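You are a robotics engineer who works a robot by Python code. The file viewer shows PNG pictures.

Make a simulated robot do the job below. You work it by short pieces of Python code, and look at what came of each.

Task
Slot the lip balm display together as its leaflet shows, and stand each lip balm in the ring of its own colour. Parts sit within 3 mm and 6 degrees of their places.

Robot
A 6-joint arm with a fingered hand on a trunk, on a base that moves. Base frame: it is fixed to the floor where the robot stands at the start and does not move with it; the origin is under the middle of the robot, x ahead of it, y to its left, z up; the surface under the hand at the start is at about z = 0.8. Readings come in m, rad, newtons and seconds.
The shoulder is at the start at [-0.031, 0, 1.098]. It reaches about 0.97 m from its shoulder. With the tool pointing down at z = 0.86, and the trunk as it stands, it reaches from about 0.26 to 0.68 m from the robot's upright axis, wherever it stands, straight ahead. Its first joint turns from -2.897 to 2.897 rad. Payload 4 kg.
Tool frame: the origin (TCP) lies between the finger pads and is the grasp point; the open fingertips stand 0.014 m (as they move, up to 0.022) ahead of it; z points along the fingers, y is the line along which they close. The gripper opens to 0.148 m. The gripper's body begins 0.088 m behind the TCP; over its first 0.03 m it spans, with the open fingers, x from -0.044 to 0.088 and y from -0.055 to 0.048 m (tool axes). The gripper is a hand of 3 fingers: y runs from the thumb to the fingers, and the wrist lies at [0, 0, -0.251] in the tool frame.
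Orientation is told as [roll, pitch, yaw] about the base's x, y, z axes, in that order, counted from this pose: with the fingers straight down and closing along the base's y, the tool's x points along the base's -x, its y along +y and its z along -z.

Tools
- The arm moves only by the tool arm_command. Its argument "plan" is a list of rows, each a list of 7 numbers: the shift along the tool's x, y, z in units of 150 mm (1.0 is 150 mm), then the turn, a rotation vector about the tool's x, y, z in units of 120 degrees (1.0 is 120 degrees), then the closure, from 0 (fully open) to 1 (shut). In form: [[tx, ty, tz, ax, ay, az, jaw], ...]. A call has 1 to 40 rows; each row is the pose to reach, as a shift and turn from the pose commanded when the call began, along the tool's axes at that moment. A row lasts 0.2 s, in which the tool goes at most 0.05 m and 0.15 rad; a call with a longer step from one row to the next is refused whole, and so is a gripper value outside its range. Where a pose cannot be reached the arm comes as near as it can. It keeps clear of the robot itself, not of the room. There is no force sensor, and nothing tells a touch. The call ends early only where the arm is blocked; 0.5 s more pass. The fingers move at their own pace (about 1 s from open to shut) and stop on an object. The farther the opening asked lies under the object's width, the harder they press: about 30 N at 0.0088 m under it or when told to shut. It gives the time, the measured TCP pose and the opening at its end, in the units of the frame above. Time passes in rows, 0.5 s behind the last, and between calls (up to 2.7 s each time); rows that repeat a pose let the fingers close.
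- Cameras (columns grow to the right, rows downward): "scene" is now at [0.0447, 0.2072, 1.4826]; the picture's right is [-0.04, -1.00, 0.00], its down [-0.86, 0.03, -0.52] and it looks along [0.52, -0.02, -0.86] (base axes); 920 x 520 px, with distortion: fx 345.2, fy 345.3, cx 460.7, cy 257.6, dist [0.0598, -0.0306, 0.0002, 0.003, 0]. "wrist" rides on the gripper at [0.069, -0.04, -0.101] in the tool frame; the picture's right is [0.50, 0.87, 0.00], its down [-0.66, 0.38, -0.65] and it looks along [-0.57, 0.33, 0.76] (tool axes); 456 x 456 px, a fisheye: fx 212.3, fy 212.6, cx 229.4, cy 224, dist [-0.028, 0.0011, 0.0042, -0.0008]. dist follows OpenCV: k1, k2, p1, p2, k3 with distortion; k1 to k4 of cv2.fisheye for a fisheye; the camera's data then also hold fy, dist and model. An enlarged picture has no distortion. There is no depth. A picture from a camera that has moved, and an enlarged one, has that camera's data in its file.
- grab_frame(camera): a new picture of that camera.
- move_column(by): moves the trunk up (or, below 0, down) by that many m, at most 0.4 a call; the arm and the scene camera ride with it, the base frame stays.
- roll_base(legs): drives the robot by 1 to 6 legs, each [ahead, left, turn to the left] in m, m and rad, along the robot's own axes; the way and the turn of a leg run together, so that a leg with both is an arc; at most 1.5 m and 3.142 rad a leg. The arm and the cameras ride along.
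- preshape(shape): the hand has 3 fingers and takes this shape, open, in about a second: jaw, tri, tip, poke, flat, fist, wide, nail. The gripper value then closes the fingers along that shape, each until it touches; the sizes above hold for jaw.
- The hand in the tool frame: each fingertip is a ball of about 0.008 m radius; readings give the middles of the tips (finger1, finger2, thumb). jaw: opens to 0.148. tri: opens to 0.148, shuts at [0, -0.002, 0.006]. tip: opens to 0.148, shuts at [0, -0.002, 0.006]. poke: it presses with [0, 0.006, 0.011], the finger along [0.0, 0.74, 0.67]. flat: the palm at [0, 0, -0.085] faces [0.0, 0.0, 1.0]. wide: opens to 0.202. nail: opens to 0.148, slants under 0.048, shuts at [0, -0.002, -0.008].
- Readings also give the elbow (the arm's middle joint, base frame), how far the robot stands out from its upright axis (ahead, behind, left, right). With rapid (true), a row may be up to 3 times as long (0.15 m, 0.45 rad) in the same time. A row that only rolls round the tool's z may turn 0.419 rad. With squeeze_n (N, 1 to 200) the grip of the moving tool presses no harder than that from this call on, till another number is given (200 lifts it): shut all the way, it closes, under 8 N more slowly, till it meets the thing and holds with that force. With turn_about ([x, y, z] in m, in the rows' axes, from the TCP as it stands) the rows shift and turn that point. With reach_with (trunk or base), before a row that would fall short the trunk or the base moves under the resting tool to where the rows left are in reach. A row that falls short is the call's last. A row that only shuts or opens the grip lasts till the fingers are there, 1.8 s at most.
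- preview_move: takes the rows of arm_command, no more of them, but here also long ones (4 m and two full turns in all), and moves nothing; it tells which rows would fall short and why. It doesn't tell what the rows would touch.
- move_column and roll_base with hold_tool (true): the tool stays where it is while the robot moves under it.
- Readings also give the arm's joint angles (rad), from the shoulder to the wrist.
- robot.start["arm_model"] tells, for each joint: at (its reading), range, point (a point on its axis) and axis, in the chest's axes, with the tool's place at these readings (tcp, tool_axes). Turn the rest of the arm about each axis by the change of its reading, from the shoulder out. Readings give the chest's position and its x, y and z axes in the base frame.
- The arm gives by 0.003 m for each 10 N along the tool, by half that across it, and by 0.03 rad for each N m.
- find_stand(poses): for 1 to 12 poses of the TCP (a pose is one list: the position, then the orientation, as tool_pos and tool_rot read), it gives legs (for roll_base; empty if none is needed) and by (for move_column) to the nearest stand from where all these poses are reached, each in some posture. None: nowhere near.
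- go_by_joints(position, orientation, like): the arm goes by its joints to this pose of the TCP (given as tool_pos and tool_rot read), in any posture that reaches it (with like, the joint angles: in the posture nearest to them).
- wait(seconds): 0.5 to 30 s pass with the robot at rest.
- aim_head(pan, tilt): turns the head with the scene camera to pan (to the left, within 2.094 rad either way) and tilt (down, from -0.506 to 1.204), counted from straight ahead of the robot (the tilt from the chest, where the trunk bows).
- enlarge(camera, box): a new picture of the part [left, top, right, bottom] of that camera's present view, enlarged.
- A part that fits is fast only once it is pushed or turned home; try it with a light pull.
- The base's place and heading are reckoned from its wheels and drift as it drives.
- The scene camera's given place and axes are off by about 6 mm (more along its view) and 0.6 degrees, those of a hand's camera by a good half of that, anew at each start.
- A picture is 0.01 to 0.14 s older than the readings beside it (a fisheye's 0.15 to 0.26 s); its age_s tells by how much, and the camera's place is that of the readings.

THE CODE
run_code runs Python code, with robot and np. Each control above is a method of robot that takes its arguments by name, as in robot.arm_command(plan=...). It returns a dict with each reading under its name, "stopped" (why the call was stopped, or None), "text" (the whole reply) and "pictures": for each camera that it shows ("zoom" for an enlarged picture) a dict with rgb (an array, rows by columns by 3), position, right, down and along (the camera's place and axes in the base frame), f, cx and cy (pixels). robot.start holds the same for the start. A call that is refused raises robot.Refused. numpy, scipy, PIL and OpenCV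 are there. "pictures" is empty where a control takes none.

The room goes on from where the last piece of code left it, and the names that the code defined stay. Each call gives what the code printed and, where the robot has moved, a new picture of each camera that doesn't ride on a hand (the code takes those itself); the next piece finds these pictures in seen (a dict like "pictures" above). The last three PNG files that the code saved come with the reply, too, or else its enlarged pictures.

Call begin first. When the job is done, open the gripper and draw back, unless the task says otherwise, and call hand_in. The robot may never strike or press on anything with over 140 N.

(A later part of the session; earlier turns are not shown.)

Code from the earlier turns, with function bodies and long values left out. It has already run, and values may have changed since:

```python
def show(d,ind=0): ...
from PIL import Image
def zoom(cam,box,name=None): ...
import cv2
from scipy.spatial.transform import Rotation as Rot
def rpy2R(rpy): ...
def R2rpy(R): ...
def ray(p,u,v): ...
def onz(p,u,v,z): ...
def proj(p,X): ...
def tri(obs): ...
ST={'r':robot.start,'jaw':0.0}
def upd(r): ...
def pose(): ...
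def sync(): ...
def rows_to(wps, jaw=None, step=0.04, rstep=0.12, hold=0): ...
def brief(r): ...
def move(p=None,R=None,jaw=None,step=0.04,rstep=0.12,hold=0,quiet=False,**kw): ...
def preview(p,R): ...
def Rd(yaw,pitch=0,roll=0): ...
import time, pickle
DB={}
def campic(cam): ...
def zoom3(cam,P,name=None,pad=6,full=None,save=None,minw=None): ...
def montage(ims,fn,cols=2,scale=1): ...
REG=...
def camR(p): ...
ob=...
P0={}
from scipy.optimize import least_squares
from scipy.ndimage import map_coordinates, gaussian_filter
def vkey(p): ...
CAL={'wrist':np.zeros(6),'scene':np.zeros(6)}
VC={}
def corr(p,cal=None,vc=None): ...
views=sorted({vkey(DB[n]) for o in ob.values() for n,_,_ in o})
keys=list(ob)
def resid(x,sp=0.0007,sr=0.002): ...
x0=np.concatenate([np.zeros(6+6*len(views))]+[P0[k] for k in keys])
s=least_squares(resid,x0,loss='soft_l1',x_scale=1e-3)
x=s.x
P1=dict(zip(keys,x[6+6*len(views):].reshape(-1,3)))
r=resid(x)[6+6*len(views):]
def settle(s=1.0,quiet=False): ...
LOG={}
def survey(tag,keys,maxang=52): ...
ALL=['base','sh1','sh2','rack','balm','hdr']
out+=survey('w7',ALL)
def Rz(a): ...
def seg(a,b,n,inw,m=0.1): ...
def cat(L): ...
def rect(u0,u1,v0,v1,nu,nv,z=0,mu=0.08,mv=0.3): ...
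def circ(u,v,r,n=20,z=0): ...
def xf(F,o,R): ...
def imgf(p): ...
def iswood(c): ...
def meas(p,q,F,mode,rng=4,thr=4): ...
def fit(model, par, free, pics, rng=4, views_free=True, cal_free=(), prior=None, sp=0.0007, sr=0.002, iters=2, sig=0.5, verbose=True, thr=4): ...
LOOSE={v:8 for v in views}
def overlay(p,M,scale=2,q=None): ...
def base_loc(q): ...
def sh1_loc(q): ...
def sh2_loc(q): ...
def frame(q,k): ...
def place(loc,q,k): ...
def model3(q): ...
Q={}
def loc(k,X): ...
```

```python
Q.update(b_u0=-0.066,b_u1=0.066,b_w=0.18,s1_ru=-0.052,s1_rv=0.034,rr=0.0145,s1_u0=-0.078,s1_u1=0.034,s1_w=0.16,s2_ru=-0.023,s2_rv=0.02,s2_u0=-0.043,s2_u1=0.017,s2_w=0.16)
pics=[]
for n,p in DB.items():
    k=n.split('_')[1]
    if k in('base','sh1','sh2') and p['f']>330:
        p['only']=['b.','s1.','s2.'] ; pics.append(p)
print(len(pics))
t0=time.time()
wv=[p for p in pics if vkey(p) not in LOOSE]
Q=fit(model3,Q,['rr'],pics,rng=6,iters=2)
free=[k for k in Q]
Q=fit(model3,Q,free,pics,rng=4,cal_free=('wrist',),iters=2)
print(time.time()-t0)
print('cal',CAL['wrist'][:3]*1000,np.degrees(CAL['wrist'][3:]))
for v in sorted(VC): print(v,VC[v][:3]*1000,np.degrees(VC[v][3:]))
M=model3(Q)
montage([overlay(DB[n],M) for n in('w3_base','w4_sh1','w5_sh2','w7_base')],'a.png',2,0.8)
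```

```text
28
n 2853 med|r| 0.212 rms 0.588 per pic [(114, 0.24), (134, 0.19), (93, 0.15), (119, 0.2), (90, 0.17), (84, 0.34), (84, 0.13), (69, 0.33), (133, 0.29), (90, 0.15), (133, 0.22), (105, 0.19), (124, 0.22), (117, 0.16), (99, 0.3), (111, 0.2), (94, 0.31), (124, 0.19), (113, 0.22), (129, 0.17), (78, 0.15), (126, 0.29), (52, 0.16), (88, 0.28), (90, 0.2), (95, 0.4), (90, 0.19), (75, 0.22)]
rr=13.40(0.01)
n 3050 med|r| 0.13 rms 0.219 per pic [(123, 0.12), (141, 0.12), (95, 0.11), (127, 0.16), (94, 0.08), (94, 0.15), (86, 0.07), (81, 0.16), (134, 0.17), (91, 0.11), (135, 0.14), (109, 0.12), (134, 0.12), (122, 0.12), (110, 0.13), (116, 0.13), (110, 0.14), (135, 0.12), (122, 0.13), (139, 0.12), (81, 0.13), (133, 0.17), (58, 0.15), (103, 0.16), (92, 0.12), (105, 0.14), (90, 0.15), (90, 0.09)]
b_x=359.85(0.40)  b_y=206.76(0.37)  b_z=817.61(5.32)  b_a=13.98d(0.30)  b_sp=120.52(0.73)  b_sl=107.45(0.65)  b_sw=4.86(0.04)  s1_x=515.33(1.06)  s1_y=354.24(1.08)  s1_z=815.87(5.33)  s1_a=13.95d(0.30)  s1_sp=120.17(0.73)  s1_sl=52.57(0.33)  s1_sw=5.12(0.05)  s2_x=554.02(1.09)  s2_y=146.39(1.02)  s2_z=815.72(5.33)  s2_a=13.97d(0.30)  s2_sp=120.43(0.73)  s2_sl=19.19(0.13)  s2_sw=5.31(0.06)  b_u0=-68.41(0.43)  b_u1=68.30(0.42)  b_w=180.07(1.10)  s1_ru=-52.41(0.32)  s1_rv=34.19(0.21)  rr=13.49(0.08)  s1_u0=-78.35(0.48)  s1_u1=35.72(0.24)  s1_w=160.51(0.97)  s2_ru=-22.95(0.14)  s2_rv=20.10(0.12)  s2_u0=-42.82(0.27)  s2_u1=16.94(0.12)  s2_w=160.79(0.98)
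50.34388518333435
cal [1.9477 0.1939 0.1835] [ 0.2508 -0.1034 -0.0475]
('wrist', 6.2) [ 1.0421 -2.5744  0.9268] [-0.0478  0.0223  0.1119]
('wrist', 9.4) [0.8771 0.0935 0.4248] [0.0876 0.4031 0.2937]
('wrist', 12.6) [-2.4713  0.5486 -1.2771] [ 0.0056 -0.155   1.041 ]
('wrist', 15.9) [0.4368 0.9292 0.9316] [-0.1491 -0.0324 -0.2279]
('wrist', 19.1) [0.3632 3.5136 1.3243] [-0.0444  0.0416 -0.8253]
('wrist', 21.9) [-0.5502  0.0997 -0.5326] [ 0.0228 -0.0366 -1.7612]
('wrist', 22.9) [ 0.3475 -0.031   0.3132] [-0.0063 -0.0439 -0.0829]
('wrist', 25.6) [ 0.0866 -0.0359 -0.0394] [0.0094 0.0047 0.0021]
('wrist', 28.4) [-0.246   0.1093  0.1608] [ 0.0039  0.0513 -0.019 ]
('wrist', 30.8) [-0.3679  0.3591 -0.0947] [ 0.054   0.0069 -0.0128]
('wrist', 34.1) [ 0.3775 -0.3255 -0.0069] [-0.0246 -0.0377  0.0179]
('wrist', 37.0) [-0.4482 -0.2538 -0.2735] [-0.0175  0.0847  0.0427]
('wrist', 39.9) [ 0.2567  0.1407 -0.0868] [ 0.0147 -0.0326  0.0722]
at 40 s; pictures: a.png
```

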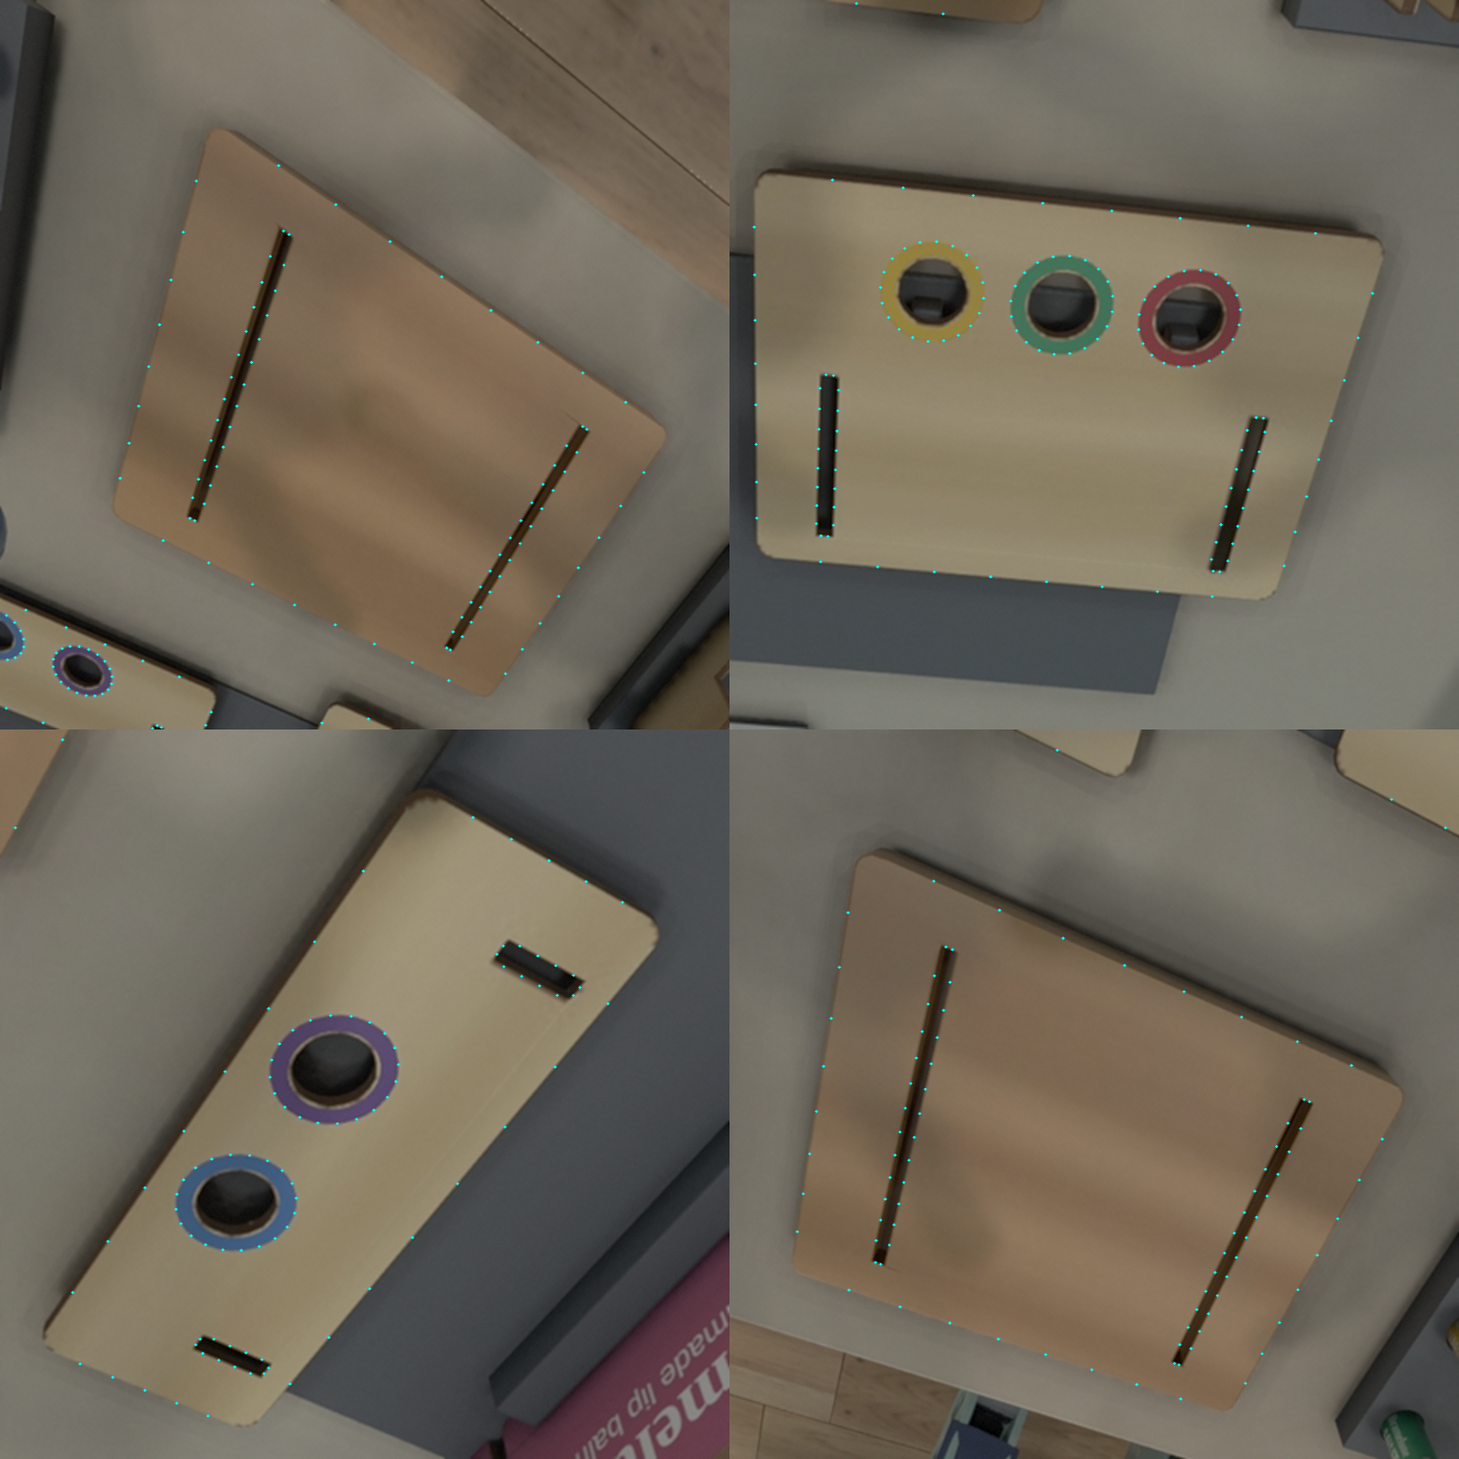

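```python
PSI=14.0
U=np.array([np.cos(np.radians(PSI)),np.sin(np.radians(PSI)),0]); V=np.array([-U[1],U[0],0]); ZZ=np.array([0,0,1.])
def tilt(yaw,t):
    az=np.radians(yaw+30); ax=np.array([np.sin(az),-np.cos(az),0])
    return Rot.from_rotvec(ax*np.radians(t)).as_matrix()@Rd(yaw)
print(tilt(74,25)[:,2])
out=[]
move([0.40,0.22,1.04],Rd(-76),quiet=True)
preview([0.38,0.24,1.02],tilt(-76,-30))
move([0.38,0.24,1.02],tilt(-76,-30),quiet=True); settle(); out+=survey('w8',ALL)
preview([0.33,0.21,1.02],tilt(14,-30))
move([0.33,0.21,1.02],tilt(14,-30),quiet=True); settle(); out+=survey('w9',ALL)
move([0.35,0.2,1.02],Rd(74),quiet=True)
preview([0.35,0.17,0.97],tilt(74,28))
montage(out,'a.png',4,0.75)
```

```text
[-0.1022  0.4101 -0.9063]
every row is in reach
fingertips at the last pose, as now bent (base frame): [[0.404, 0.317, 1.036], [0.427, 0.191, 0.974], [0.302, 0.219, 1.035]]
settled [0.3803, 0.2389, 1.0213] [-16.16  25.84 -79.87] gap 0.1479 err mm [ 0.3 -1.1  1.3] deg [ 0.17  0.08 -0.16]
w8 ['w8_base', 'w8_sh1', 'w8_sh2', 'w8_rack', 'w8_balm', 'w8_hdr']
every row is in reach
fingertips at the last pose, as now bent (base frame): [[0.253, 0.235, 1.035], [0.379, 0.258, 0.974], [0.351, 0.132, 1.035]]
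settled [0.3297, 0.2098, 1.0206] [-15.99  25.73  10.31] gap 0.1479 err mm [-0.3 -0.2  0.6] deg [ 0.09  0.08 -0.05]
w9 ['w9_base', 'w9_sh1', 'w9_sh2', 'w9_rack', 'w9_balm', 'w9_hdr']
would fall short: row 2 (row 2: joint 6 at its end (1 is at the shoulder); short by 0.012 m and 0.105 rad; another posture of the arm reaches the last pose; with reach_with the robot looks for a place from which the rows are in reach)
fingertips at the last pose, as now bent (base frame): [[0.289, 0.121, 0.945], [0.332, 0.243, 1.003], [0.427, 0.155, 0.946]]
at 52 s; pictures: scene, a.png
```

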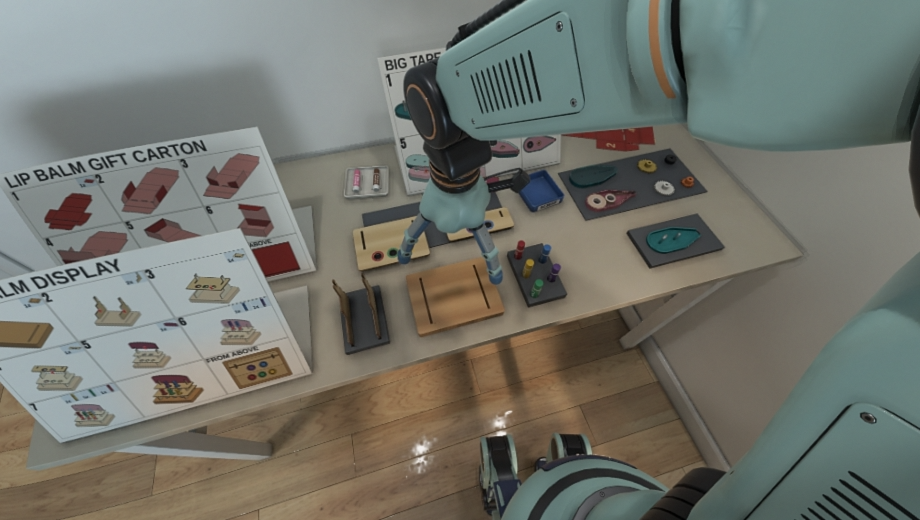

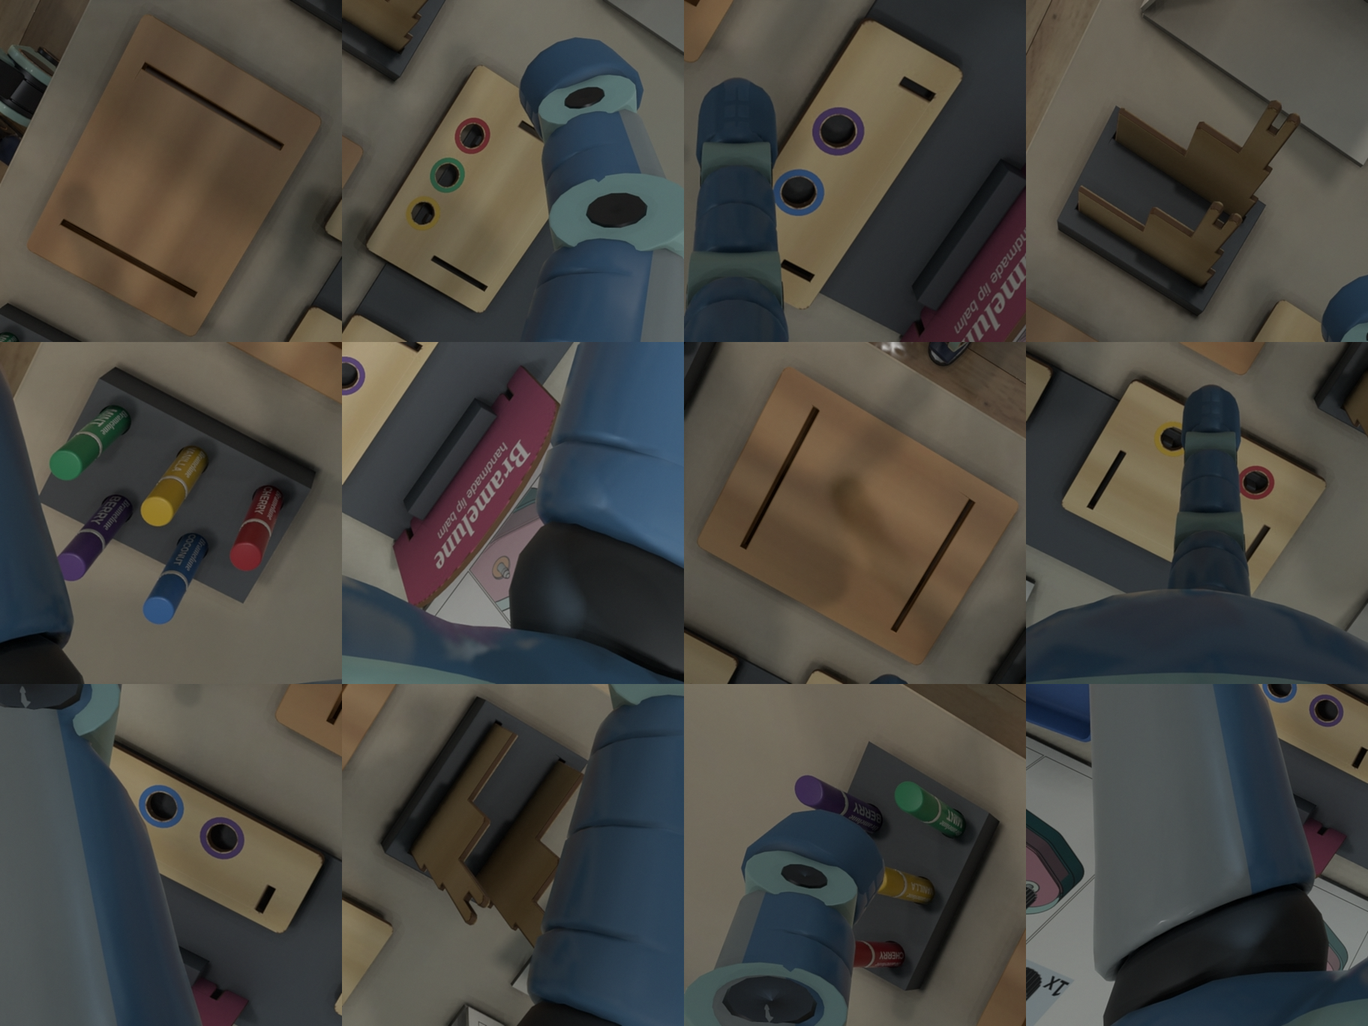

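```python
out=[]
preview([0.35,0.19,0.97],tilt(70,14))
move([0.35,0.19,0.97],tilt(70,14),quiet=True); settle(); out+=survey('w10',ALL,60)
zoom3('wrist',[[.27,.36,.81],[.38,.385,.81],[.37,.385,.92],[.27,.36,.85]],'w10_pan')
Image.fromarray(overlay(DB['w10_pan'],{},3)).save('b.png')
montage(out,'a.png',3)
```

```text
every row is in reach
fingertips at the last pose, as now bent (base frame): [[0.287, 0.14, 0.954], [0.336, 0.27, 0.984], [0.426, 0.165, 0.954]]
settled [0.3495, 0.1915, 0.9692] [  7.05 -12.32  69.1 ] gap 0.1479 err mm [-0.5  1.5 -0.8] deg [ 0.19 -0.13 -0.16]
w10 ['w10_base', 'w10_sh1', 'w10_rack']
at 54 s; pictures: scene, b.png, a.png
```

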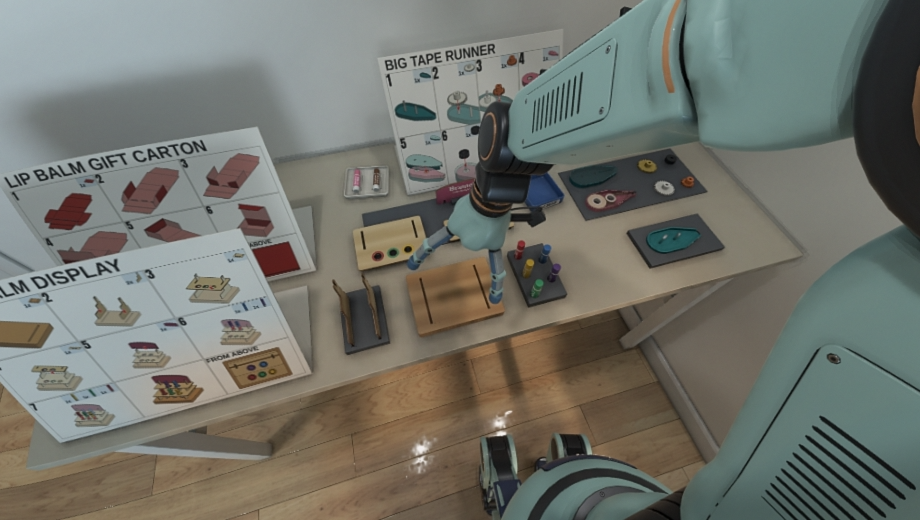

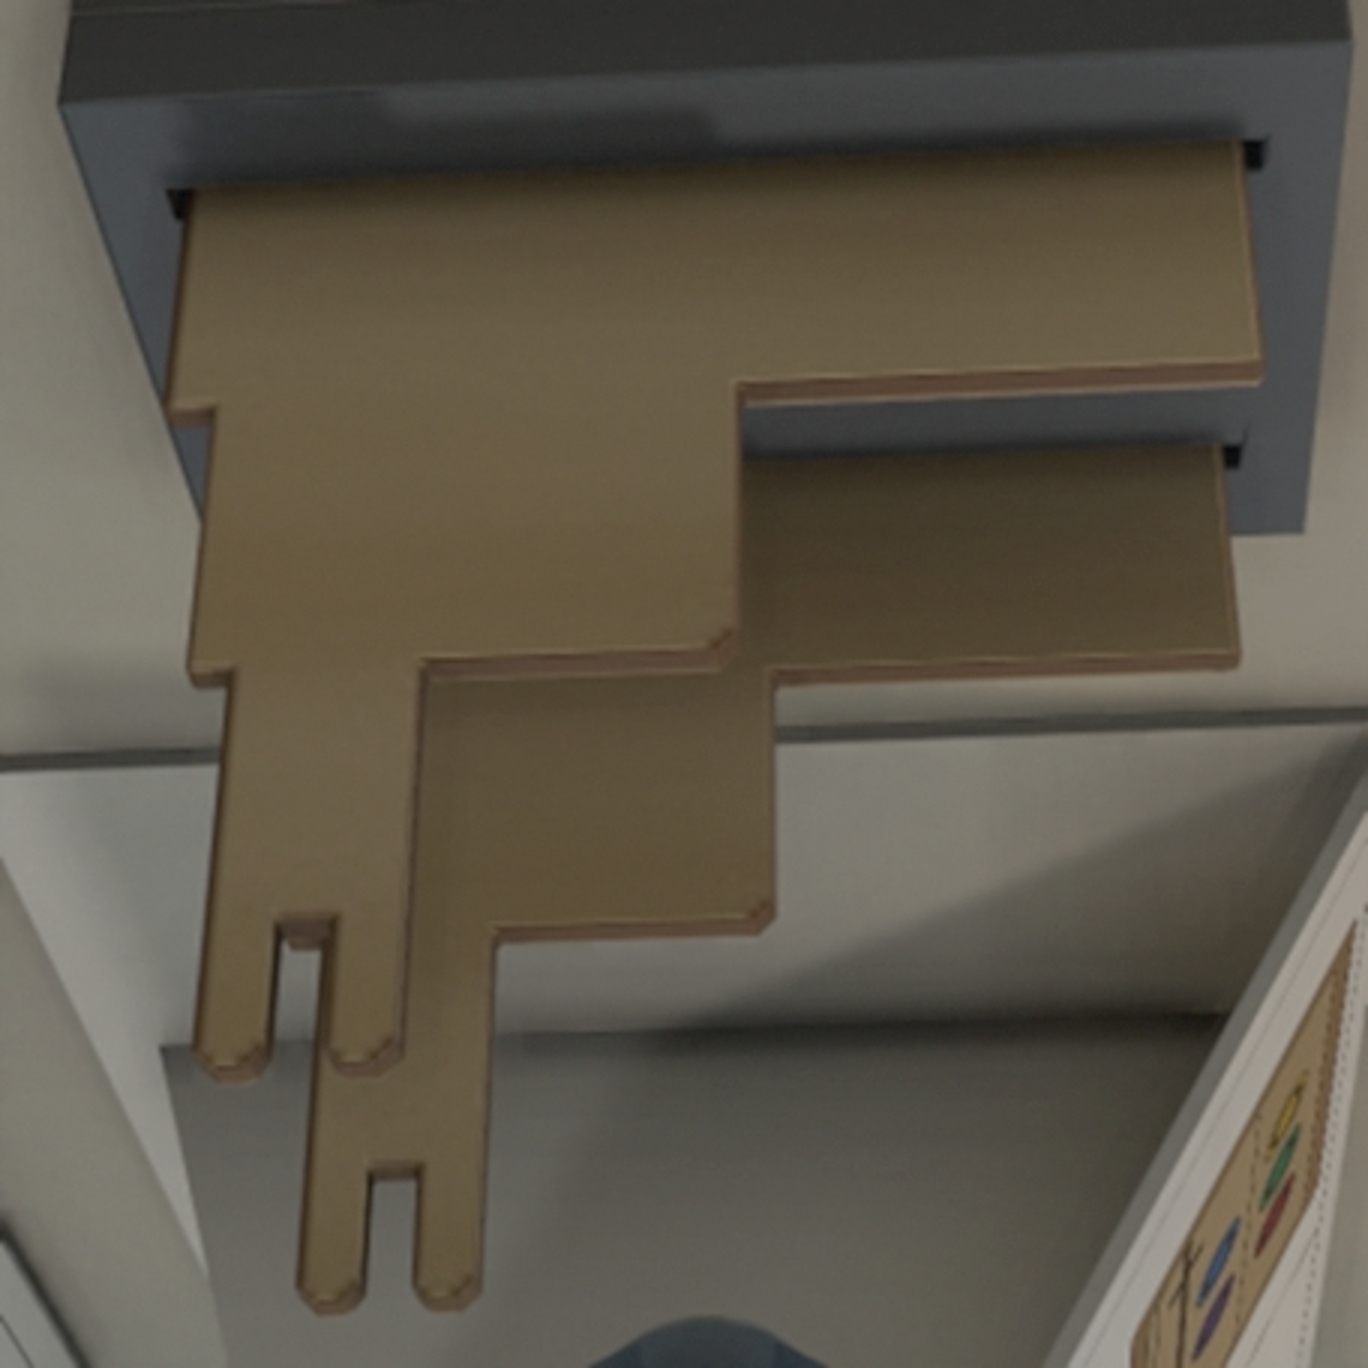

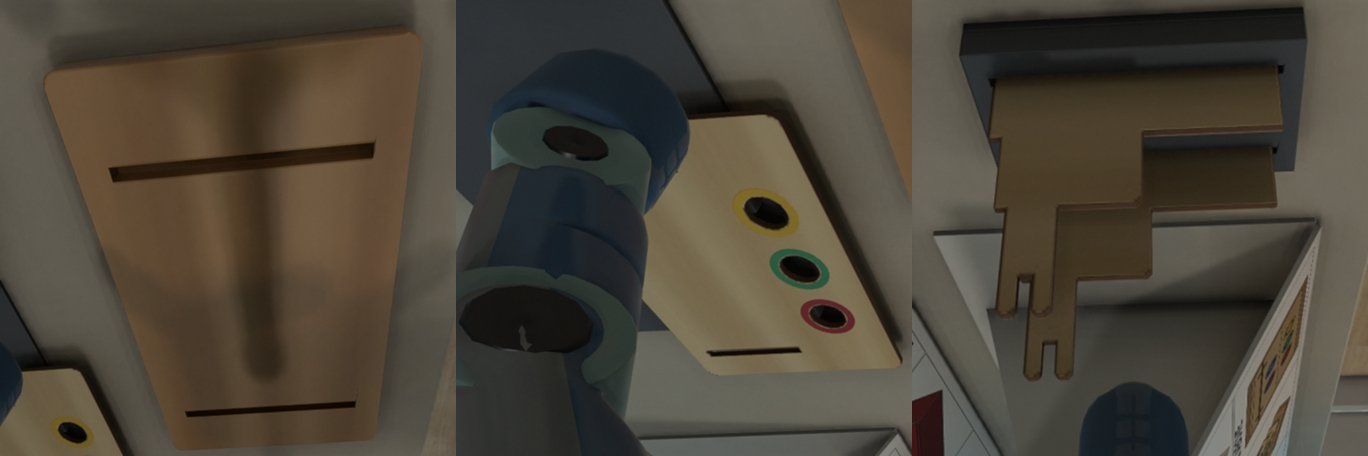

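```python
pics=[]
for n,p in DB.items():
    k=n.split('_')[1]
    if k in('base','sh1','sh2') and p['f']>330 and n[0]=='w':
        p['only']=['b.','s1.','s2.'] ; pics.append(p)
t0=time.time()
Q=fit(model3,Q,['rr'],pics,rng=6,iters=1)
Q=fit(model3,Q,free,pics,rng=4,cal_free=('wrist',),iters=2,sp=0.0002,sr=0.0005)
print(time.time()-t0)
print('cal',CAL['wrist'][:3]*1000,np.degrees(CAL['wrist'][3:]))
for v in sorted(VC): 
    if v not in LOOSE: print(v,VC[v][:3]*1000,np.degrees(VC[v][3:]))
for t,L in LOG.items():
    p=DB[[n for n in DB if n.startswith(t+'_')][0]]
    print(t,'meas',p['tR'].T@(p['position']-p['tp']),np.degrees(Rot.from_matrix(p['tR'].T@camR(p)).as_rotvec()),'cmd',L['cR'].T@(p['position']-L['cp']),np.degrees(Rot.from_matrix(L['cR'].T@camR(p)).as_rotvec()))
```

```text
n 2137 med|r| 0.136 rms 0.663 per pic [(100, 0.13), (106, 0.13), (103, 0.13), (135, 0.11), (110, 0.13), (137, 0.12), (81, 0.13), (132, 0.17), (56, 0.12), (97, 0.16), (92, 0.11), (102, 0.14), (90, 0.15), (90, 0.09), (91, 0.16), (98, 0.15), (79, 0.11), (91, 0.12), (94, 0.16), (64, 0.16), (92, 0.24), (97, 0.16)]
rr=13.48(0.01)
n 2236 med|r| 0.143 rms 0.246 per pic [(110, 0.15), (116, 0.13), (110, 0.14), (135, 0.12), (122, 0.15), (139, 0.11), (81, 0.14), (133, 0.18), (58, 0.15), (103, 0.17), (92, 0.14), (105, 0.11), (90, 0.14), (90, 0.13), (92, 0.15), (116, 0.17), (80, 0.11), (91, 0.15), (93, 0.16), (72, 0.13), (103, 0.18), (105, 0.14)]
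b_x=359.59(0.11)  b_y=206.62(0.09)  b_z=816.83(0.54)  b_a=13.87d(0.06)  b_sp=121.12(0.21)  b_sl=108.03(0.20)  b_sw=4.89(0.03)  s1_x=516.17(0.28)  s1_y=354.57(0.28)  s1_z=814.99(0.56)  s1_a=13.87d(0.06)  s1_sp=120.75(0.21)  s1_sl=52.86(0.13)  s1_sw=5.11(0.04)  s2_x=554.72(0.30)  s2_y=145.55(0.24)  s2_z=814.96(0.56)  s2_a=13.87d(0.06)  s2_sp=121.14(0.22)  s2_sl=19.30(0.08)  s2_sw=5.37(0.05)  b_u0=-68.69(0.17)  b_u1=68.63(0.15)  b_w=181.01(0.35)  s1_ru=-52.68(0.10)  s1_rv=34.36(0.07)  rr=13.57(0.03)  s1_u0=-78.78(0.16)  s1_u1=35.91(0.12)  s1_w=161.32(0.30)  s2_ru=-23.07(0.06)  s2_rv=20.21(0.05)  s2_u0=-43.09(0.11)  s2_u1=17.04(0.09)  s2_w=161.75(0.31)
21.43968391418457
cal [ 2.4338  0.7295 -0.6485] [ 0.2743 -0.1869  0.0094]
('wrist', 22.9) [0.4291 0.0244 0.0678] [-0.0017 -0.0445 -0.0729]
('wrist', 25.6) [-0.1256 -0.2615 -0.0311] [-0.0206  0.0169 -0.0082]
('wrist', 28.4) [-0.5231 -0.1017  0.0113] [-0.0029  0.0527 -0.0217]
('wrist', 30.8) [-0.1243  0.3359 -0.1478] [0.0456 0.0196 0.0002]
('wrist', 34.1) [ 0.2264 -0.3788 -0.0147] [-0.0452 -0.0373  0.0048]
('wrist', 37.0) [-0.372  -0.3087 -0.2353] [-0.0262  0.0433  0.0272]
('wrist', 39.9) [ 0.2557  0.1138 -0.1466] [ 0.0168 -0.0332  0.0136]
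('wrist', 45.6) [-0.008   0.0714 -0.2484] [0.0418 0.0253 0.0038]
('wrist', 49.8) [0.2605 0.1812 0.5768] [ 0.008  -0.0545  0.0263]
('wrist', 54.2) [-0.0187  0.3243  0.1681] [0.0381 0.0013 0.0412]
w1 meas [ 0.0686 -0.0392 -0.1001] [-36.8653 -21.2946  57.2793] cmd [ 0.0672 -0.0388 -0.1009] [-36.7683 -21.3134  57.3946]
w2 meas [ 0.0685 -0.0397 -0.1002] [-36.9874 -21.3239  57.3686] cmd [ 0.0694 -0.0395 -0.1007] [-36.935  -21.3724  57.1713]
w3 meas [ 0.0692 -0.0402 -0.0992] [-37.006  -21.3309  57.2386] cmd [ 0.0691 -0.0407 -0.1004] [-36.9403 -21.5449  57.3344]
w4 meas [ 0.0681 -0.0397 -0.1004] [-36.9079 -21.5327  57.2902] cmd [ 0.0678 -0.0402 -0.1003] [-36.9399 -21.127   57.2224]
w5 meas [ 0.07   -0.0403 -0.1   ] [-36.935  -21.3704  57.4004] cmd [ 0.0701 -0.0406 -0.1005] [-36.9264 -21.2438  57.4518]
w6 meas [ 0.0694 -0.0397 -0.1011] [-36.9364 -21.2391  57.4478] cmd [ 0.0688 -0.0394 -0.0994] [-36.8108 -21.2423  57.1919]
w7 meas [ 0.0695 -0.0396 -0.0997] [-36.9932 -21.5317  57.3462] cmd [ 0.0672 -0.0395 -0.0996] [-36.7279 -21.3686  57.4925]
w8 meas [ 0.0685 -0.0407 -0.0995] [-37.0452 -21.3104  57.4109] cmd [ 0.0677 -0.041  -0.1014] [-36.9376 -21.1441  57.5809]
w9 meas [ 0.0684 -0.0392 -0.0979] [-36.9909 -21.4755  57.4425] cmd [ 0.0688 -0.0396 -0.0982] [-37.0645 -21.3568  57.4686]
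w10 meas [ 0.0704 -0.0405 -0.0986] [-36.871  -21.3142  57.4328] cmd [ 0.0699 -0.0393 -0.0972] [-36.9004 -21.6099  57.4511]
at 54 s; pictures: none, as the robot has not moved
```

```python
INT={'fs':1.0,'dc':0.0}
_corr0=corr
def corr(p,cal=None,vc=None):
    q=_corr0(p,cal,vc)
    if p['cam']=='wrist':
        q['f']=p['f']*INT['fs']; q['cx']=p['cx']+INT['dc']; q['cy']=p['cy']+INT['dc']
    return q
def model3i(q):
    INT['fs']=1+q['fs']; INT['dc']=q['dc']*1000
    return model3(q)
Q2=dict(Q,fs=0.,dc=0.)
bak=(dict(VC),{k:v.copy() for k,v in CAL.items()})
Q2=fit(model3i,Q2,free+['fs','dc'],pics,rng=3,cal_free=('wrist',),iters=1,sp=0.0002,sr=0.0005)
print('cal',CAL['wrist'][:3]*1000,np.degrees(CAL['wrist'][3:]))
for v in sorted(VC): 
    if v not in LOOSE: print(v,VC[v][:3]*1000,np.degrees(VC[v][3:]))
for t,L in LOG.items(): print(t,L['r']['robot x, y, heading'],L['r']['chest position'])
```

```text
n 2229 med|r| 0.132 rms 0.236 per pic [(108, 0.13), (116, 0.14), (110, 0.13), (135, 0.12), (121, 0.12), (139, 0.1), (81, 0.1), (133, 0.18), (58, 0.15), (103, 0.17), (92, 0.1), (105, 0.14), (90, 0.12), (90, 0.12), (92, 0.15), (116, 0.15), (80, 0.09), (91, 0.17), (93, 0.15), (72, 0.11), (99, 0.16), (105, 0.13)]
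b_x=359.57(0.11)  b_y=206.61(0.09)  b_z=816.93(0.54)  b_a=13.85d(0.06)  b_sp=121.15(0.21)  b_sl=108.01(0.19)  b_sw=4.89(0.03)  s1_x=516.29(0.28)  s1_y=354.59(0.28)  s1_z=814.90(0.56)  s1_a=13.86d(0.06)  s1_sp=120.85(0.21)  s1_sl=52.89(0.13)  s1_sw=5.12(0.04)  s2_x=554.70(0.31)  s2_y=145.46(0.24)  s2_z=814.95(0.56)  s2_a=13.86d(0.06)  s2_sp=121.20(0.22)  s2_sl=19.31(0.08)  s2_sw=5.37(0.05)  b_u0=-68.69(0.17)  b_u1=68.62(0.15)  b_w=181.03(0.35)  s1_ru=-52.72(0.10)  s1_rv=34.38(0.07)  rr=13.58(0.03)  s1_u0=-78.83(0.16)  s1_u1=35.93(0.12)  s1_w=161.44(0.30)  s2_ru=-23.08(0.06)  s2_rv=20.22(0.05)  s2_u0=-43.10(0.11)  s2_u1=17.05(0.09)  s2_w=161.83(0.31)  fs=-1.39(0.79)  dc=-0.48(0.12)
cal [ 2.1192  0.5856 -0.3168] [ 0.2839 -0.1832  0.0323]
('wrist', 22.9) [0.472  0.0012 0.0762] [-0.0016 -0.0492 -0.0739]
('wrist', 25.6) [-0.1419 -0.2357 -0.0527] [-0.0199  0.0182 -0.0011]
('wrist', 28.4) [-0.4881 -0.1367 -0.0449] [-0.0007  0.0536 -0.0114]
('wrist', 30.8) [-0.0914  0.3641 -0.1535] [ 0.0488  0.0177 -0.007 ]
('wrist', 34.1) [ 0.1817 -0.3535  0.1048] [-0.0461 -0.0407  0.0023]
('wrist', 37.0) [-0.3587 -0.345  -0.1951] [-0.0272  0.0411  0.0101]
('wrist', 39.9) [ 0.2309  0.1156 -0.1651] [ 0.0181 -0.0315  0.0107]
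('wrist', 45.6) [-0.0275  0.1179 -0.2619] [0.0379 0.0259 0.0148]
('wrist', 49.8) [0.2608 0.1905 0.5083] [ 0.0069 -0.0455  0.0306]
('wrist', 54.2) [-0.0378  0.2818  0.1839] [0.0367 0.0029 0.0404]
w1 [0.0015, -0.0011, -0.002] [-0.0618, 0.0005, 1.1023]
w2 [0.0015, -0.0011, -0.002] [-0.0618, 0.0005, 1.1023]
w3 [0.0015, -0.0011, -0.002] [-0.0618, 0.0005, 1.1023]
w4 [0.0015, -0.0011, -0.002] [-0.0618, 0.0005, 1.1023]
w5 [0.0015, -0.0011, -0.002] [-0.0618, 0.0005, 1.1023]
w6 [0.0015, -0.0011, -0.002] [-0.0618, 0.0005, 1.1023]
w7 [0.0015, -0.0011, -0.002] [-0.0618, 0.0005, 1.1023]
w8 [0.0015, -0.0011, -0.002] [-0.0618, 0.0005, 1.1023]
w9 [0.0015, -0.0011, -0.002] [-0.0618, 0.0005, 1.1023]
w10 [0.0015, -0.0011, -0.002] [-0.0618, 0.0005, 1.1023]
at 54 s; pictures: none, as the robot has not moved
```

```python
Q=dict(Q2); Q.pop('fs'); Q.pop('dc')
def corr(p,cal=None,vc=None):
    q=_corr0(p,cal,vc); q['cx']=p['cx']-0.5; q['cy']=p['cy']-0.5
    return q
Q=fit(model3,Q,free,pics,rng=3,cal_free=('wrist',),iters=1,sp=0.0003,sr=0.0006)
print('cal',CAL['wrist'][:3]*1000,np.degrees(CAL['wrist'][3:]))
Image.fromarray(overlay(DB['w8_rack'],{},3)).save('a.png')
Image.fromarray(overlay(DB['w3_rack'],{},3)).save('b.png')
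```

```text
n 2233 med|r| 0.125 rms 0.248 per pic [(108, 0.11), (116, 0.13), (110, 0.13), (135, 0.11), (121, 0.11), (139, 0.1), (81, 0.11), (133, 0.18), (58, 0.14), (103, 0.17), (92, 0.1), (106, 0.13), (90, 0.12), (90, 0.12), (92, 0.15), (116, 0.14), (80, 0.09), (91, 0.16), (94, 0.14), (73, 0.09), (100, 0.15), (105, 0.12)]
b_x=359.58(0.15)  b_y=206.60(0.12)  b_z=816.94(0.75)  b_a=13.85d(0.07)  b_sp=121.16(0.28)  b_sl=108.00(0.26)  b_sw=4.89(0.03)  s1_x=516.27(0.37)  s1_y=354.55(0.37)  s1_z=814.95(0.76)  s1_a=13.86d(0.07)  s1_sp=120.81(0.29)  s1_sl=52.89(0.15)  s1_sw=5.12(0.04)  s2_x=554.62(0.41)  s2_y=145.48(0.31)  s2_z=815.04(0.76)  s2_a=13.86d(0.07)  s2_sp=121.14(0.29)  s2_sl=19.31(0.09)  s2_sw=5.37(0.06)  b_u0=-68.69(0.20)  b_u1=68.62(0.19)  b_w=181.04(0.45)  s1_ru=-52.71(0.13)  s1_rv=34.37(0.09)  rr=13.57(0.03)  s1_u0=-78.82(0.20)  s1_u1=35.91(0.13)  s1_w=161.40(0.39)  s2_ru=-23.07(0.07)  s2_rv=20.22(0.06)  s2_u0=-43.07(0.13)  s2_u1=17.03(0.09)  s2_w=161.75(0.41)
cal [ 2.1204  0.5495 -0.7089] [ 0.28   -0.1877  0.0334]
at 54 s; pictures: a.png, b.png
```

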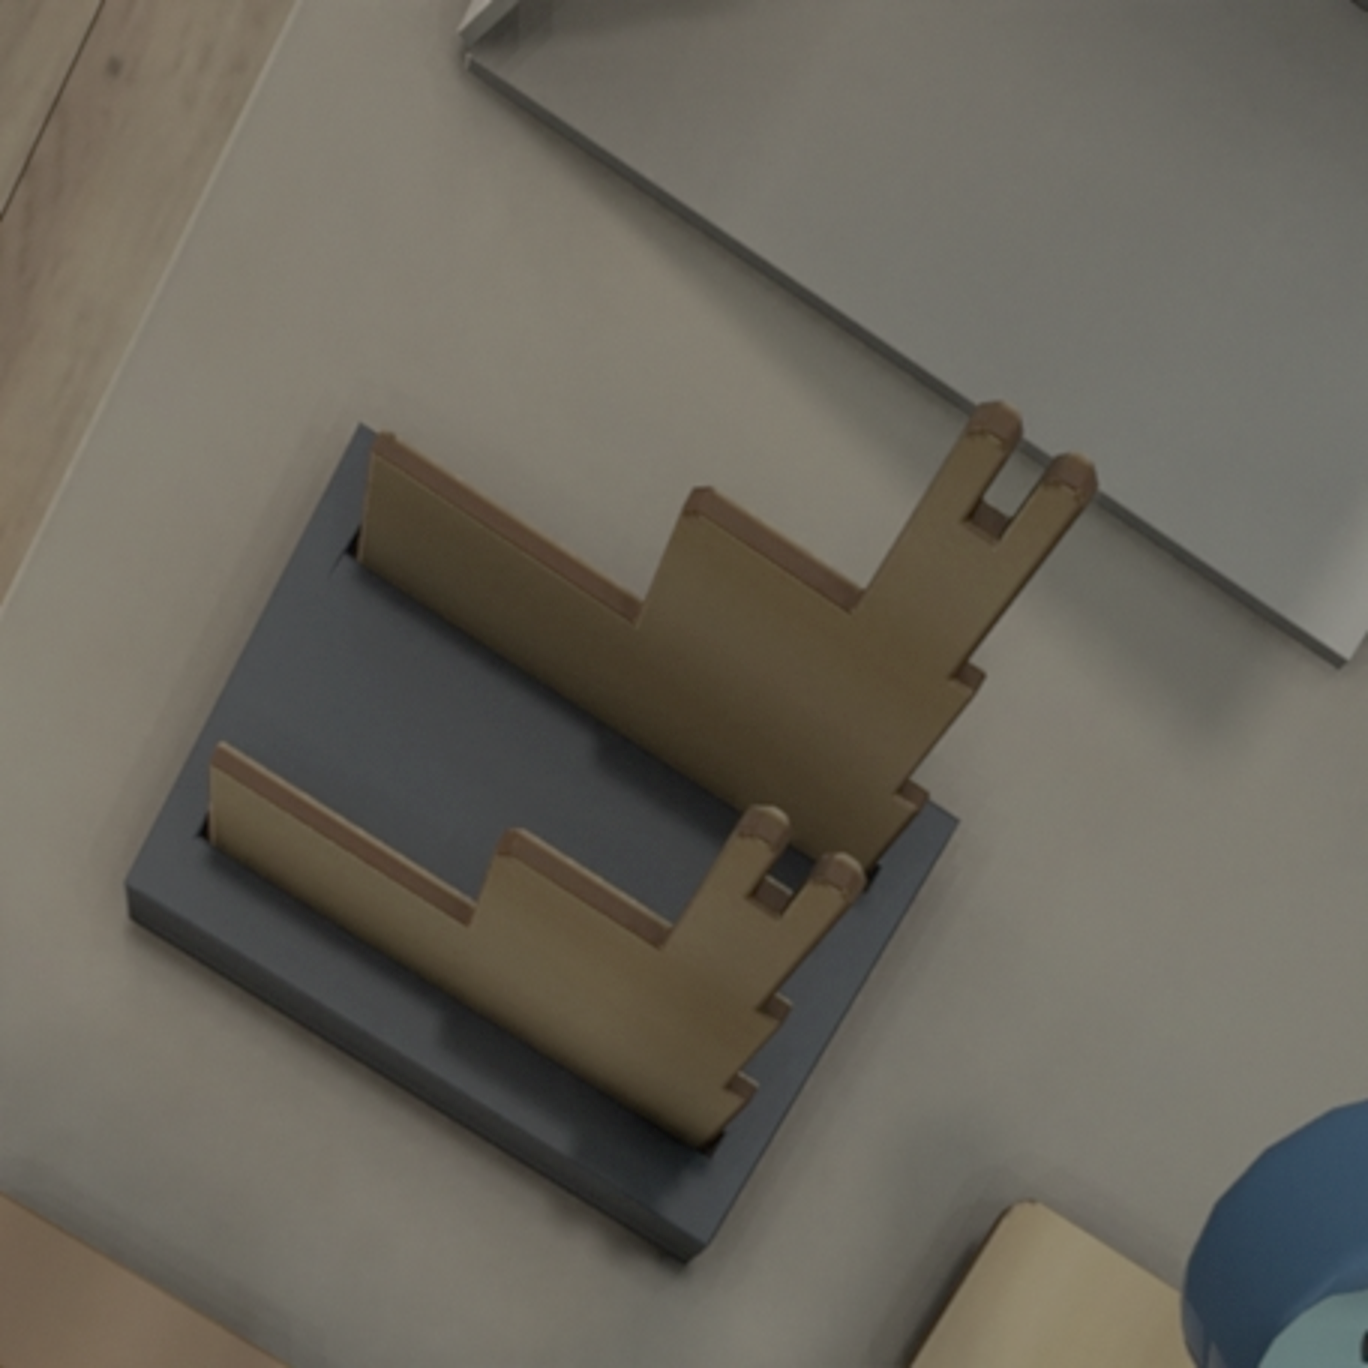

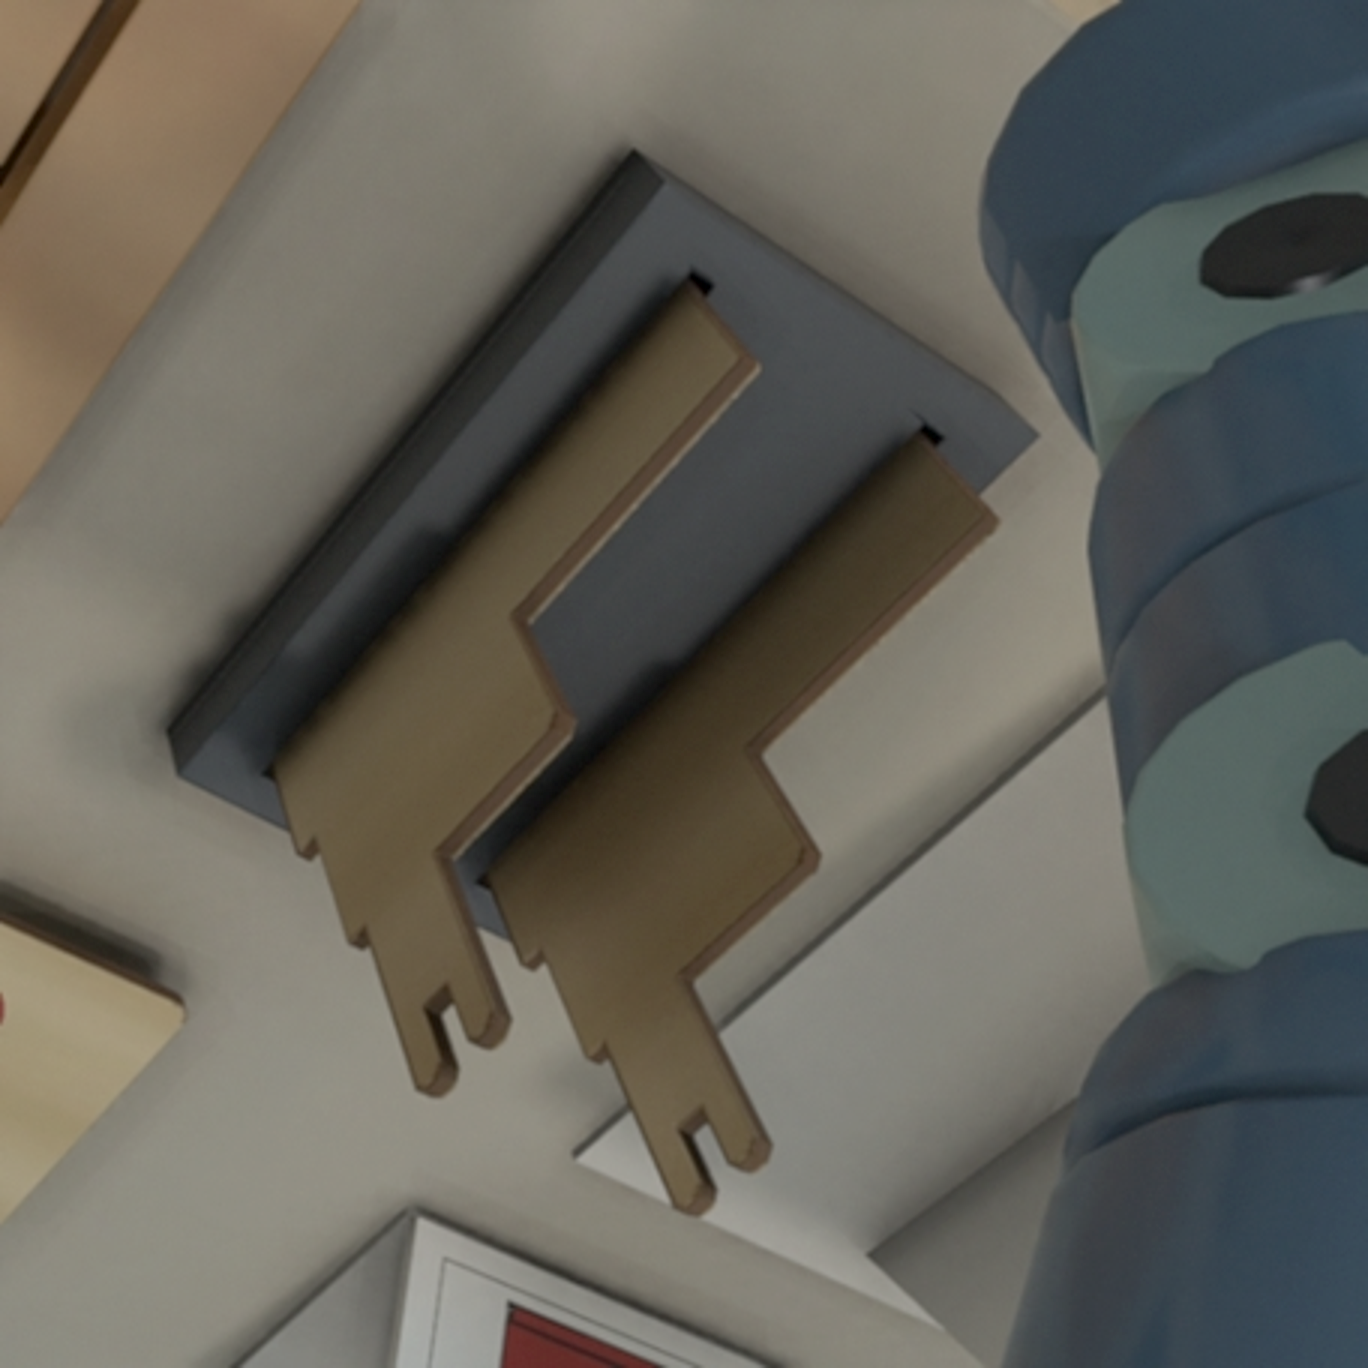

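```python
def T3(L,sc=3): 
    return tri([(corr(DB[n]),(u+.5)/sc-.5,(v+.5)/sc-.5) for n,u,v in L])
a,b,c='w10_pan','w8_rack','w3_rack'
PA=dict(
 A_front=[(a,1261,357),(b,211,762),(c,745,358)],
 A_in1=[(a,738,381),(b,470,924),(c,512,616)],
 A_in2=[(a,420,660),(b,661,948),(c,438,852)],
 A_nf=[(a,337,914),(b,751,894),(c,445,987)],
 A_nb=[(a,275,917),(b,780,914),(c,424,1004)],
 A_in3=[(a,235,668),(b,759,1009),(c,365,925)],
 A_in4=[(a,217,404),(b,724,1085),(c,316,836)],
 A_back=[(a,167,405),(b,744,1100),(c,297,852)],
 A_s2b=[(a,188,668),(b,778,1022),(c,349,942)],
 B_front=[(a,1239,648),(b,374,452),(c,985,513)],
 B_in1=[(a,773,668),(b,637,625),(c,749,748)],
 B_in2=[(a,493,927),(b,851,612),(c,681,975)],
 B_nf=[(a,422,1163),(b,966,520),(c,701,1109)],
 B_nb=[(a,367,1166),(b,1000,540),(c,680,1127)],
 rack_fr=[(a,1351,41),(b,126,883),(c,665,179)],
 rack_br=[(a,59,104),(b,706,1246),(c,179,774)],
 rack_fl=[(a,1304,532),(b,361,423),(c,1039,435)],
 rack_fr0=[(b,130,916),(c,634,151)],
)
PP={}
for k,L in PA.items():
    X,res=T3(L); PP[k]=X; print(k,X,loc('b',X)*1000,res)
```

```text
A_front [0.2686 0.3539 0.8387] [-53.102  164.7801  21.804 ] [0.22, 0.24, 0.31]
A_in1 [0.3176 0.366  0.839 ] [ -2.6426 164.7843  22.0947] [0.17, 0.23, 0.26]
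A_in2 [0.3459 0.3729 0.8695] [ 26.5521 164.7244  52.5869] [0.16, 0.19, 0.25]
A_nf [0.3522 0.3744 0.8958] [ 33.0031 164.6973  78.9111] [0.4, 0.29, 0.5]
A_nb [0.357  0.3755 0.8957] [ 37.9745 164.6432  78.7204] [0.23, 0.36, 0.33]
A_in3 [0.363  0.377  0.8696] [ 44.1055 164.6744  52.6295] [0.14, 0.12, 0.13]
A_in4 [0.3671 0.3783 0.8392] [ 48.4372 164.896   22.2467] [0.2, 0.14, 0.28]
A_back [0.3716 0.3788 0.8394] [ 52.9359 164.2937  22.4847] [0.23, 0.42, 0.2]
A_s2b [0.3669 0.3778 0.8697] [ 48.0845 164.4802  52.7381] [0.26, 0.35, 0.11]
B_front [0.2561 0.4049 0.8384] [-53.0145 217.2969  21.5118] [0.1, 0.08, 0.04]
B_in1 [0.3049 0.4172 0.8389] [ -2.6327 217.5344  21.9167] [0.15, 0.34, 0.42]
B_in2 [0.3332 0.424  0.8695] [ 26.4132 217.3578  52.5645] [0.23, 0.25, 0.32]
B_nf [0.3395 0.4254 0.8959] [ 32.8723 217.2202  78.9874] [0.29, 0.04, 0.3]
B_nb [0.3445 0.4272 0.8956] [ 38.1732 217.8221  78.6358] [0.15, 0.05, 0.1]
rack_fr [0.262  0.3372 0.8114] [-63.4314 150.1865  -5.5363] [0.33, 0.1, 0.41]
rack_br [0.3853 0.3674 0.8123] [ 63.4329 149.9913  -4.594 ] [0.2, 0.14, 0.2]
rack_fl [0.2418 0.4194 0.812 ] [-63.3804 234.8132  -4.9522] [0.02, 0.04, 0.05]
rack_fr0 [0.2623 0.337  0.7974] [-63.2179 149.8914 -19.5397] [0.13, 0.13]
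at 54 s; pictures: none, as the robot has not moved
```

```python
move([0.36,0.15,1.03],Rd(14),quiet=True)
move([0.33,0.0,1.05],Rd(14),quiet=True)
out=[];out2=[]
for j in (0.3,0.6,0.8,0.9,1.0):
    r=move(jaw=j,quiet=True); r=settle(0.5,True)
    print(j,r['finger_gap'],r['fingertips'])
    c=ST['cp']
    if j in(0.3,0.8,1.0):
        out.append(zoom3('scene',[c+[.08,.08,0],c+[-.08,-.08,0],c+[0,0,.12],c+[0,0,-.03]]))
        out2.append(campic('wrist'))
montage(out,'a.png',2,0.8); montage(out2,'b.png',3)
```

```text
0.3 0.1033 [[0.051, 0.0293, 0.0054], [-0.0509, 0.0294, 0.0063], [-0.0004, -0.0597, 0.0055]]
0.6 0.0587 [[0.0327, 0.0189, 0.0054], [-0.0336, 0.0195, 0.0062], [0.0004, -0.0376, 0.0063]]
0.8 0.0287 [[0.0187, 0.0105, 0.0059], [-0.0198, 0.0108, 0.0061], [0.0002, -0.0226, 0.0058]]
0.9 0.0159 [[0.0126, 0.008, 0.0055], [-0.013, 0.008, 0.0058], [0.0005, -0.0152, 0.0058]]
1.0 0.0 [[0.0055, 0.0028, 0.0049], [-0.0052, 0.0034, 0.0056], [-0.0001, -0.0052, 0.0047]]
at 67 s; pictures: scene, a.png, b.png
```

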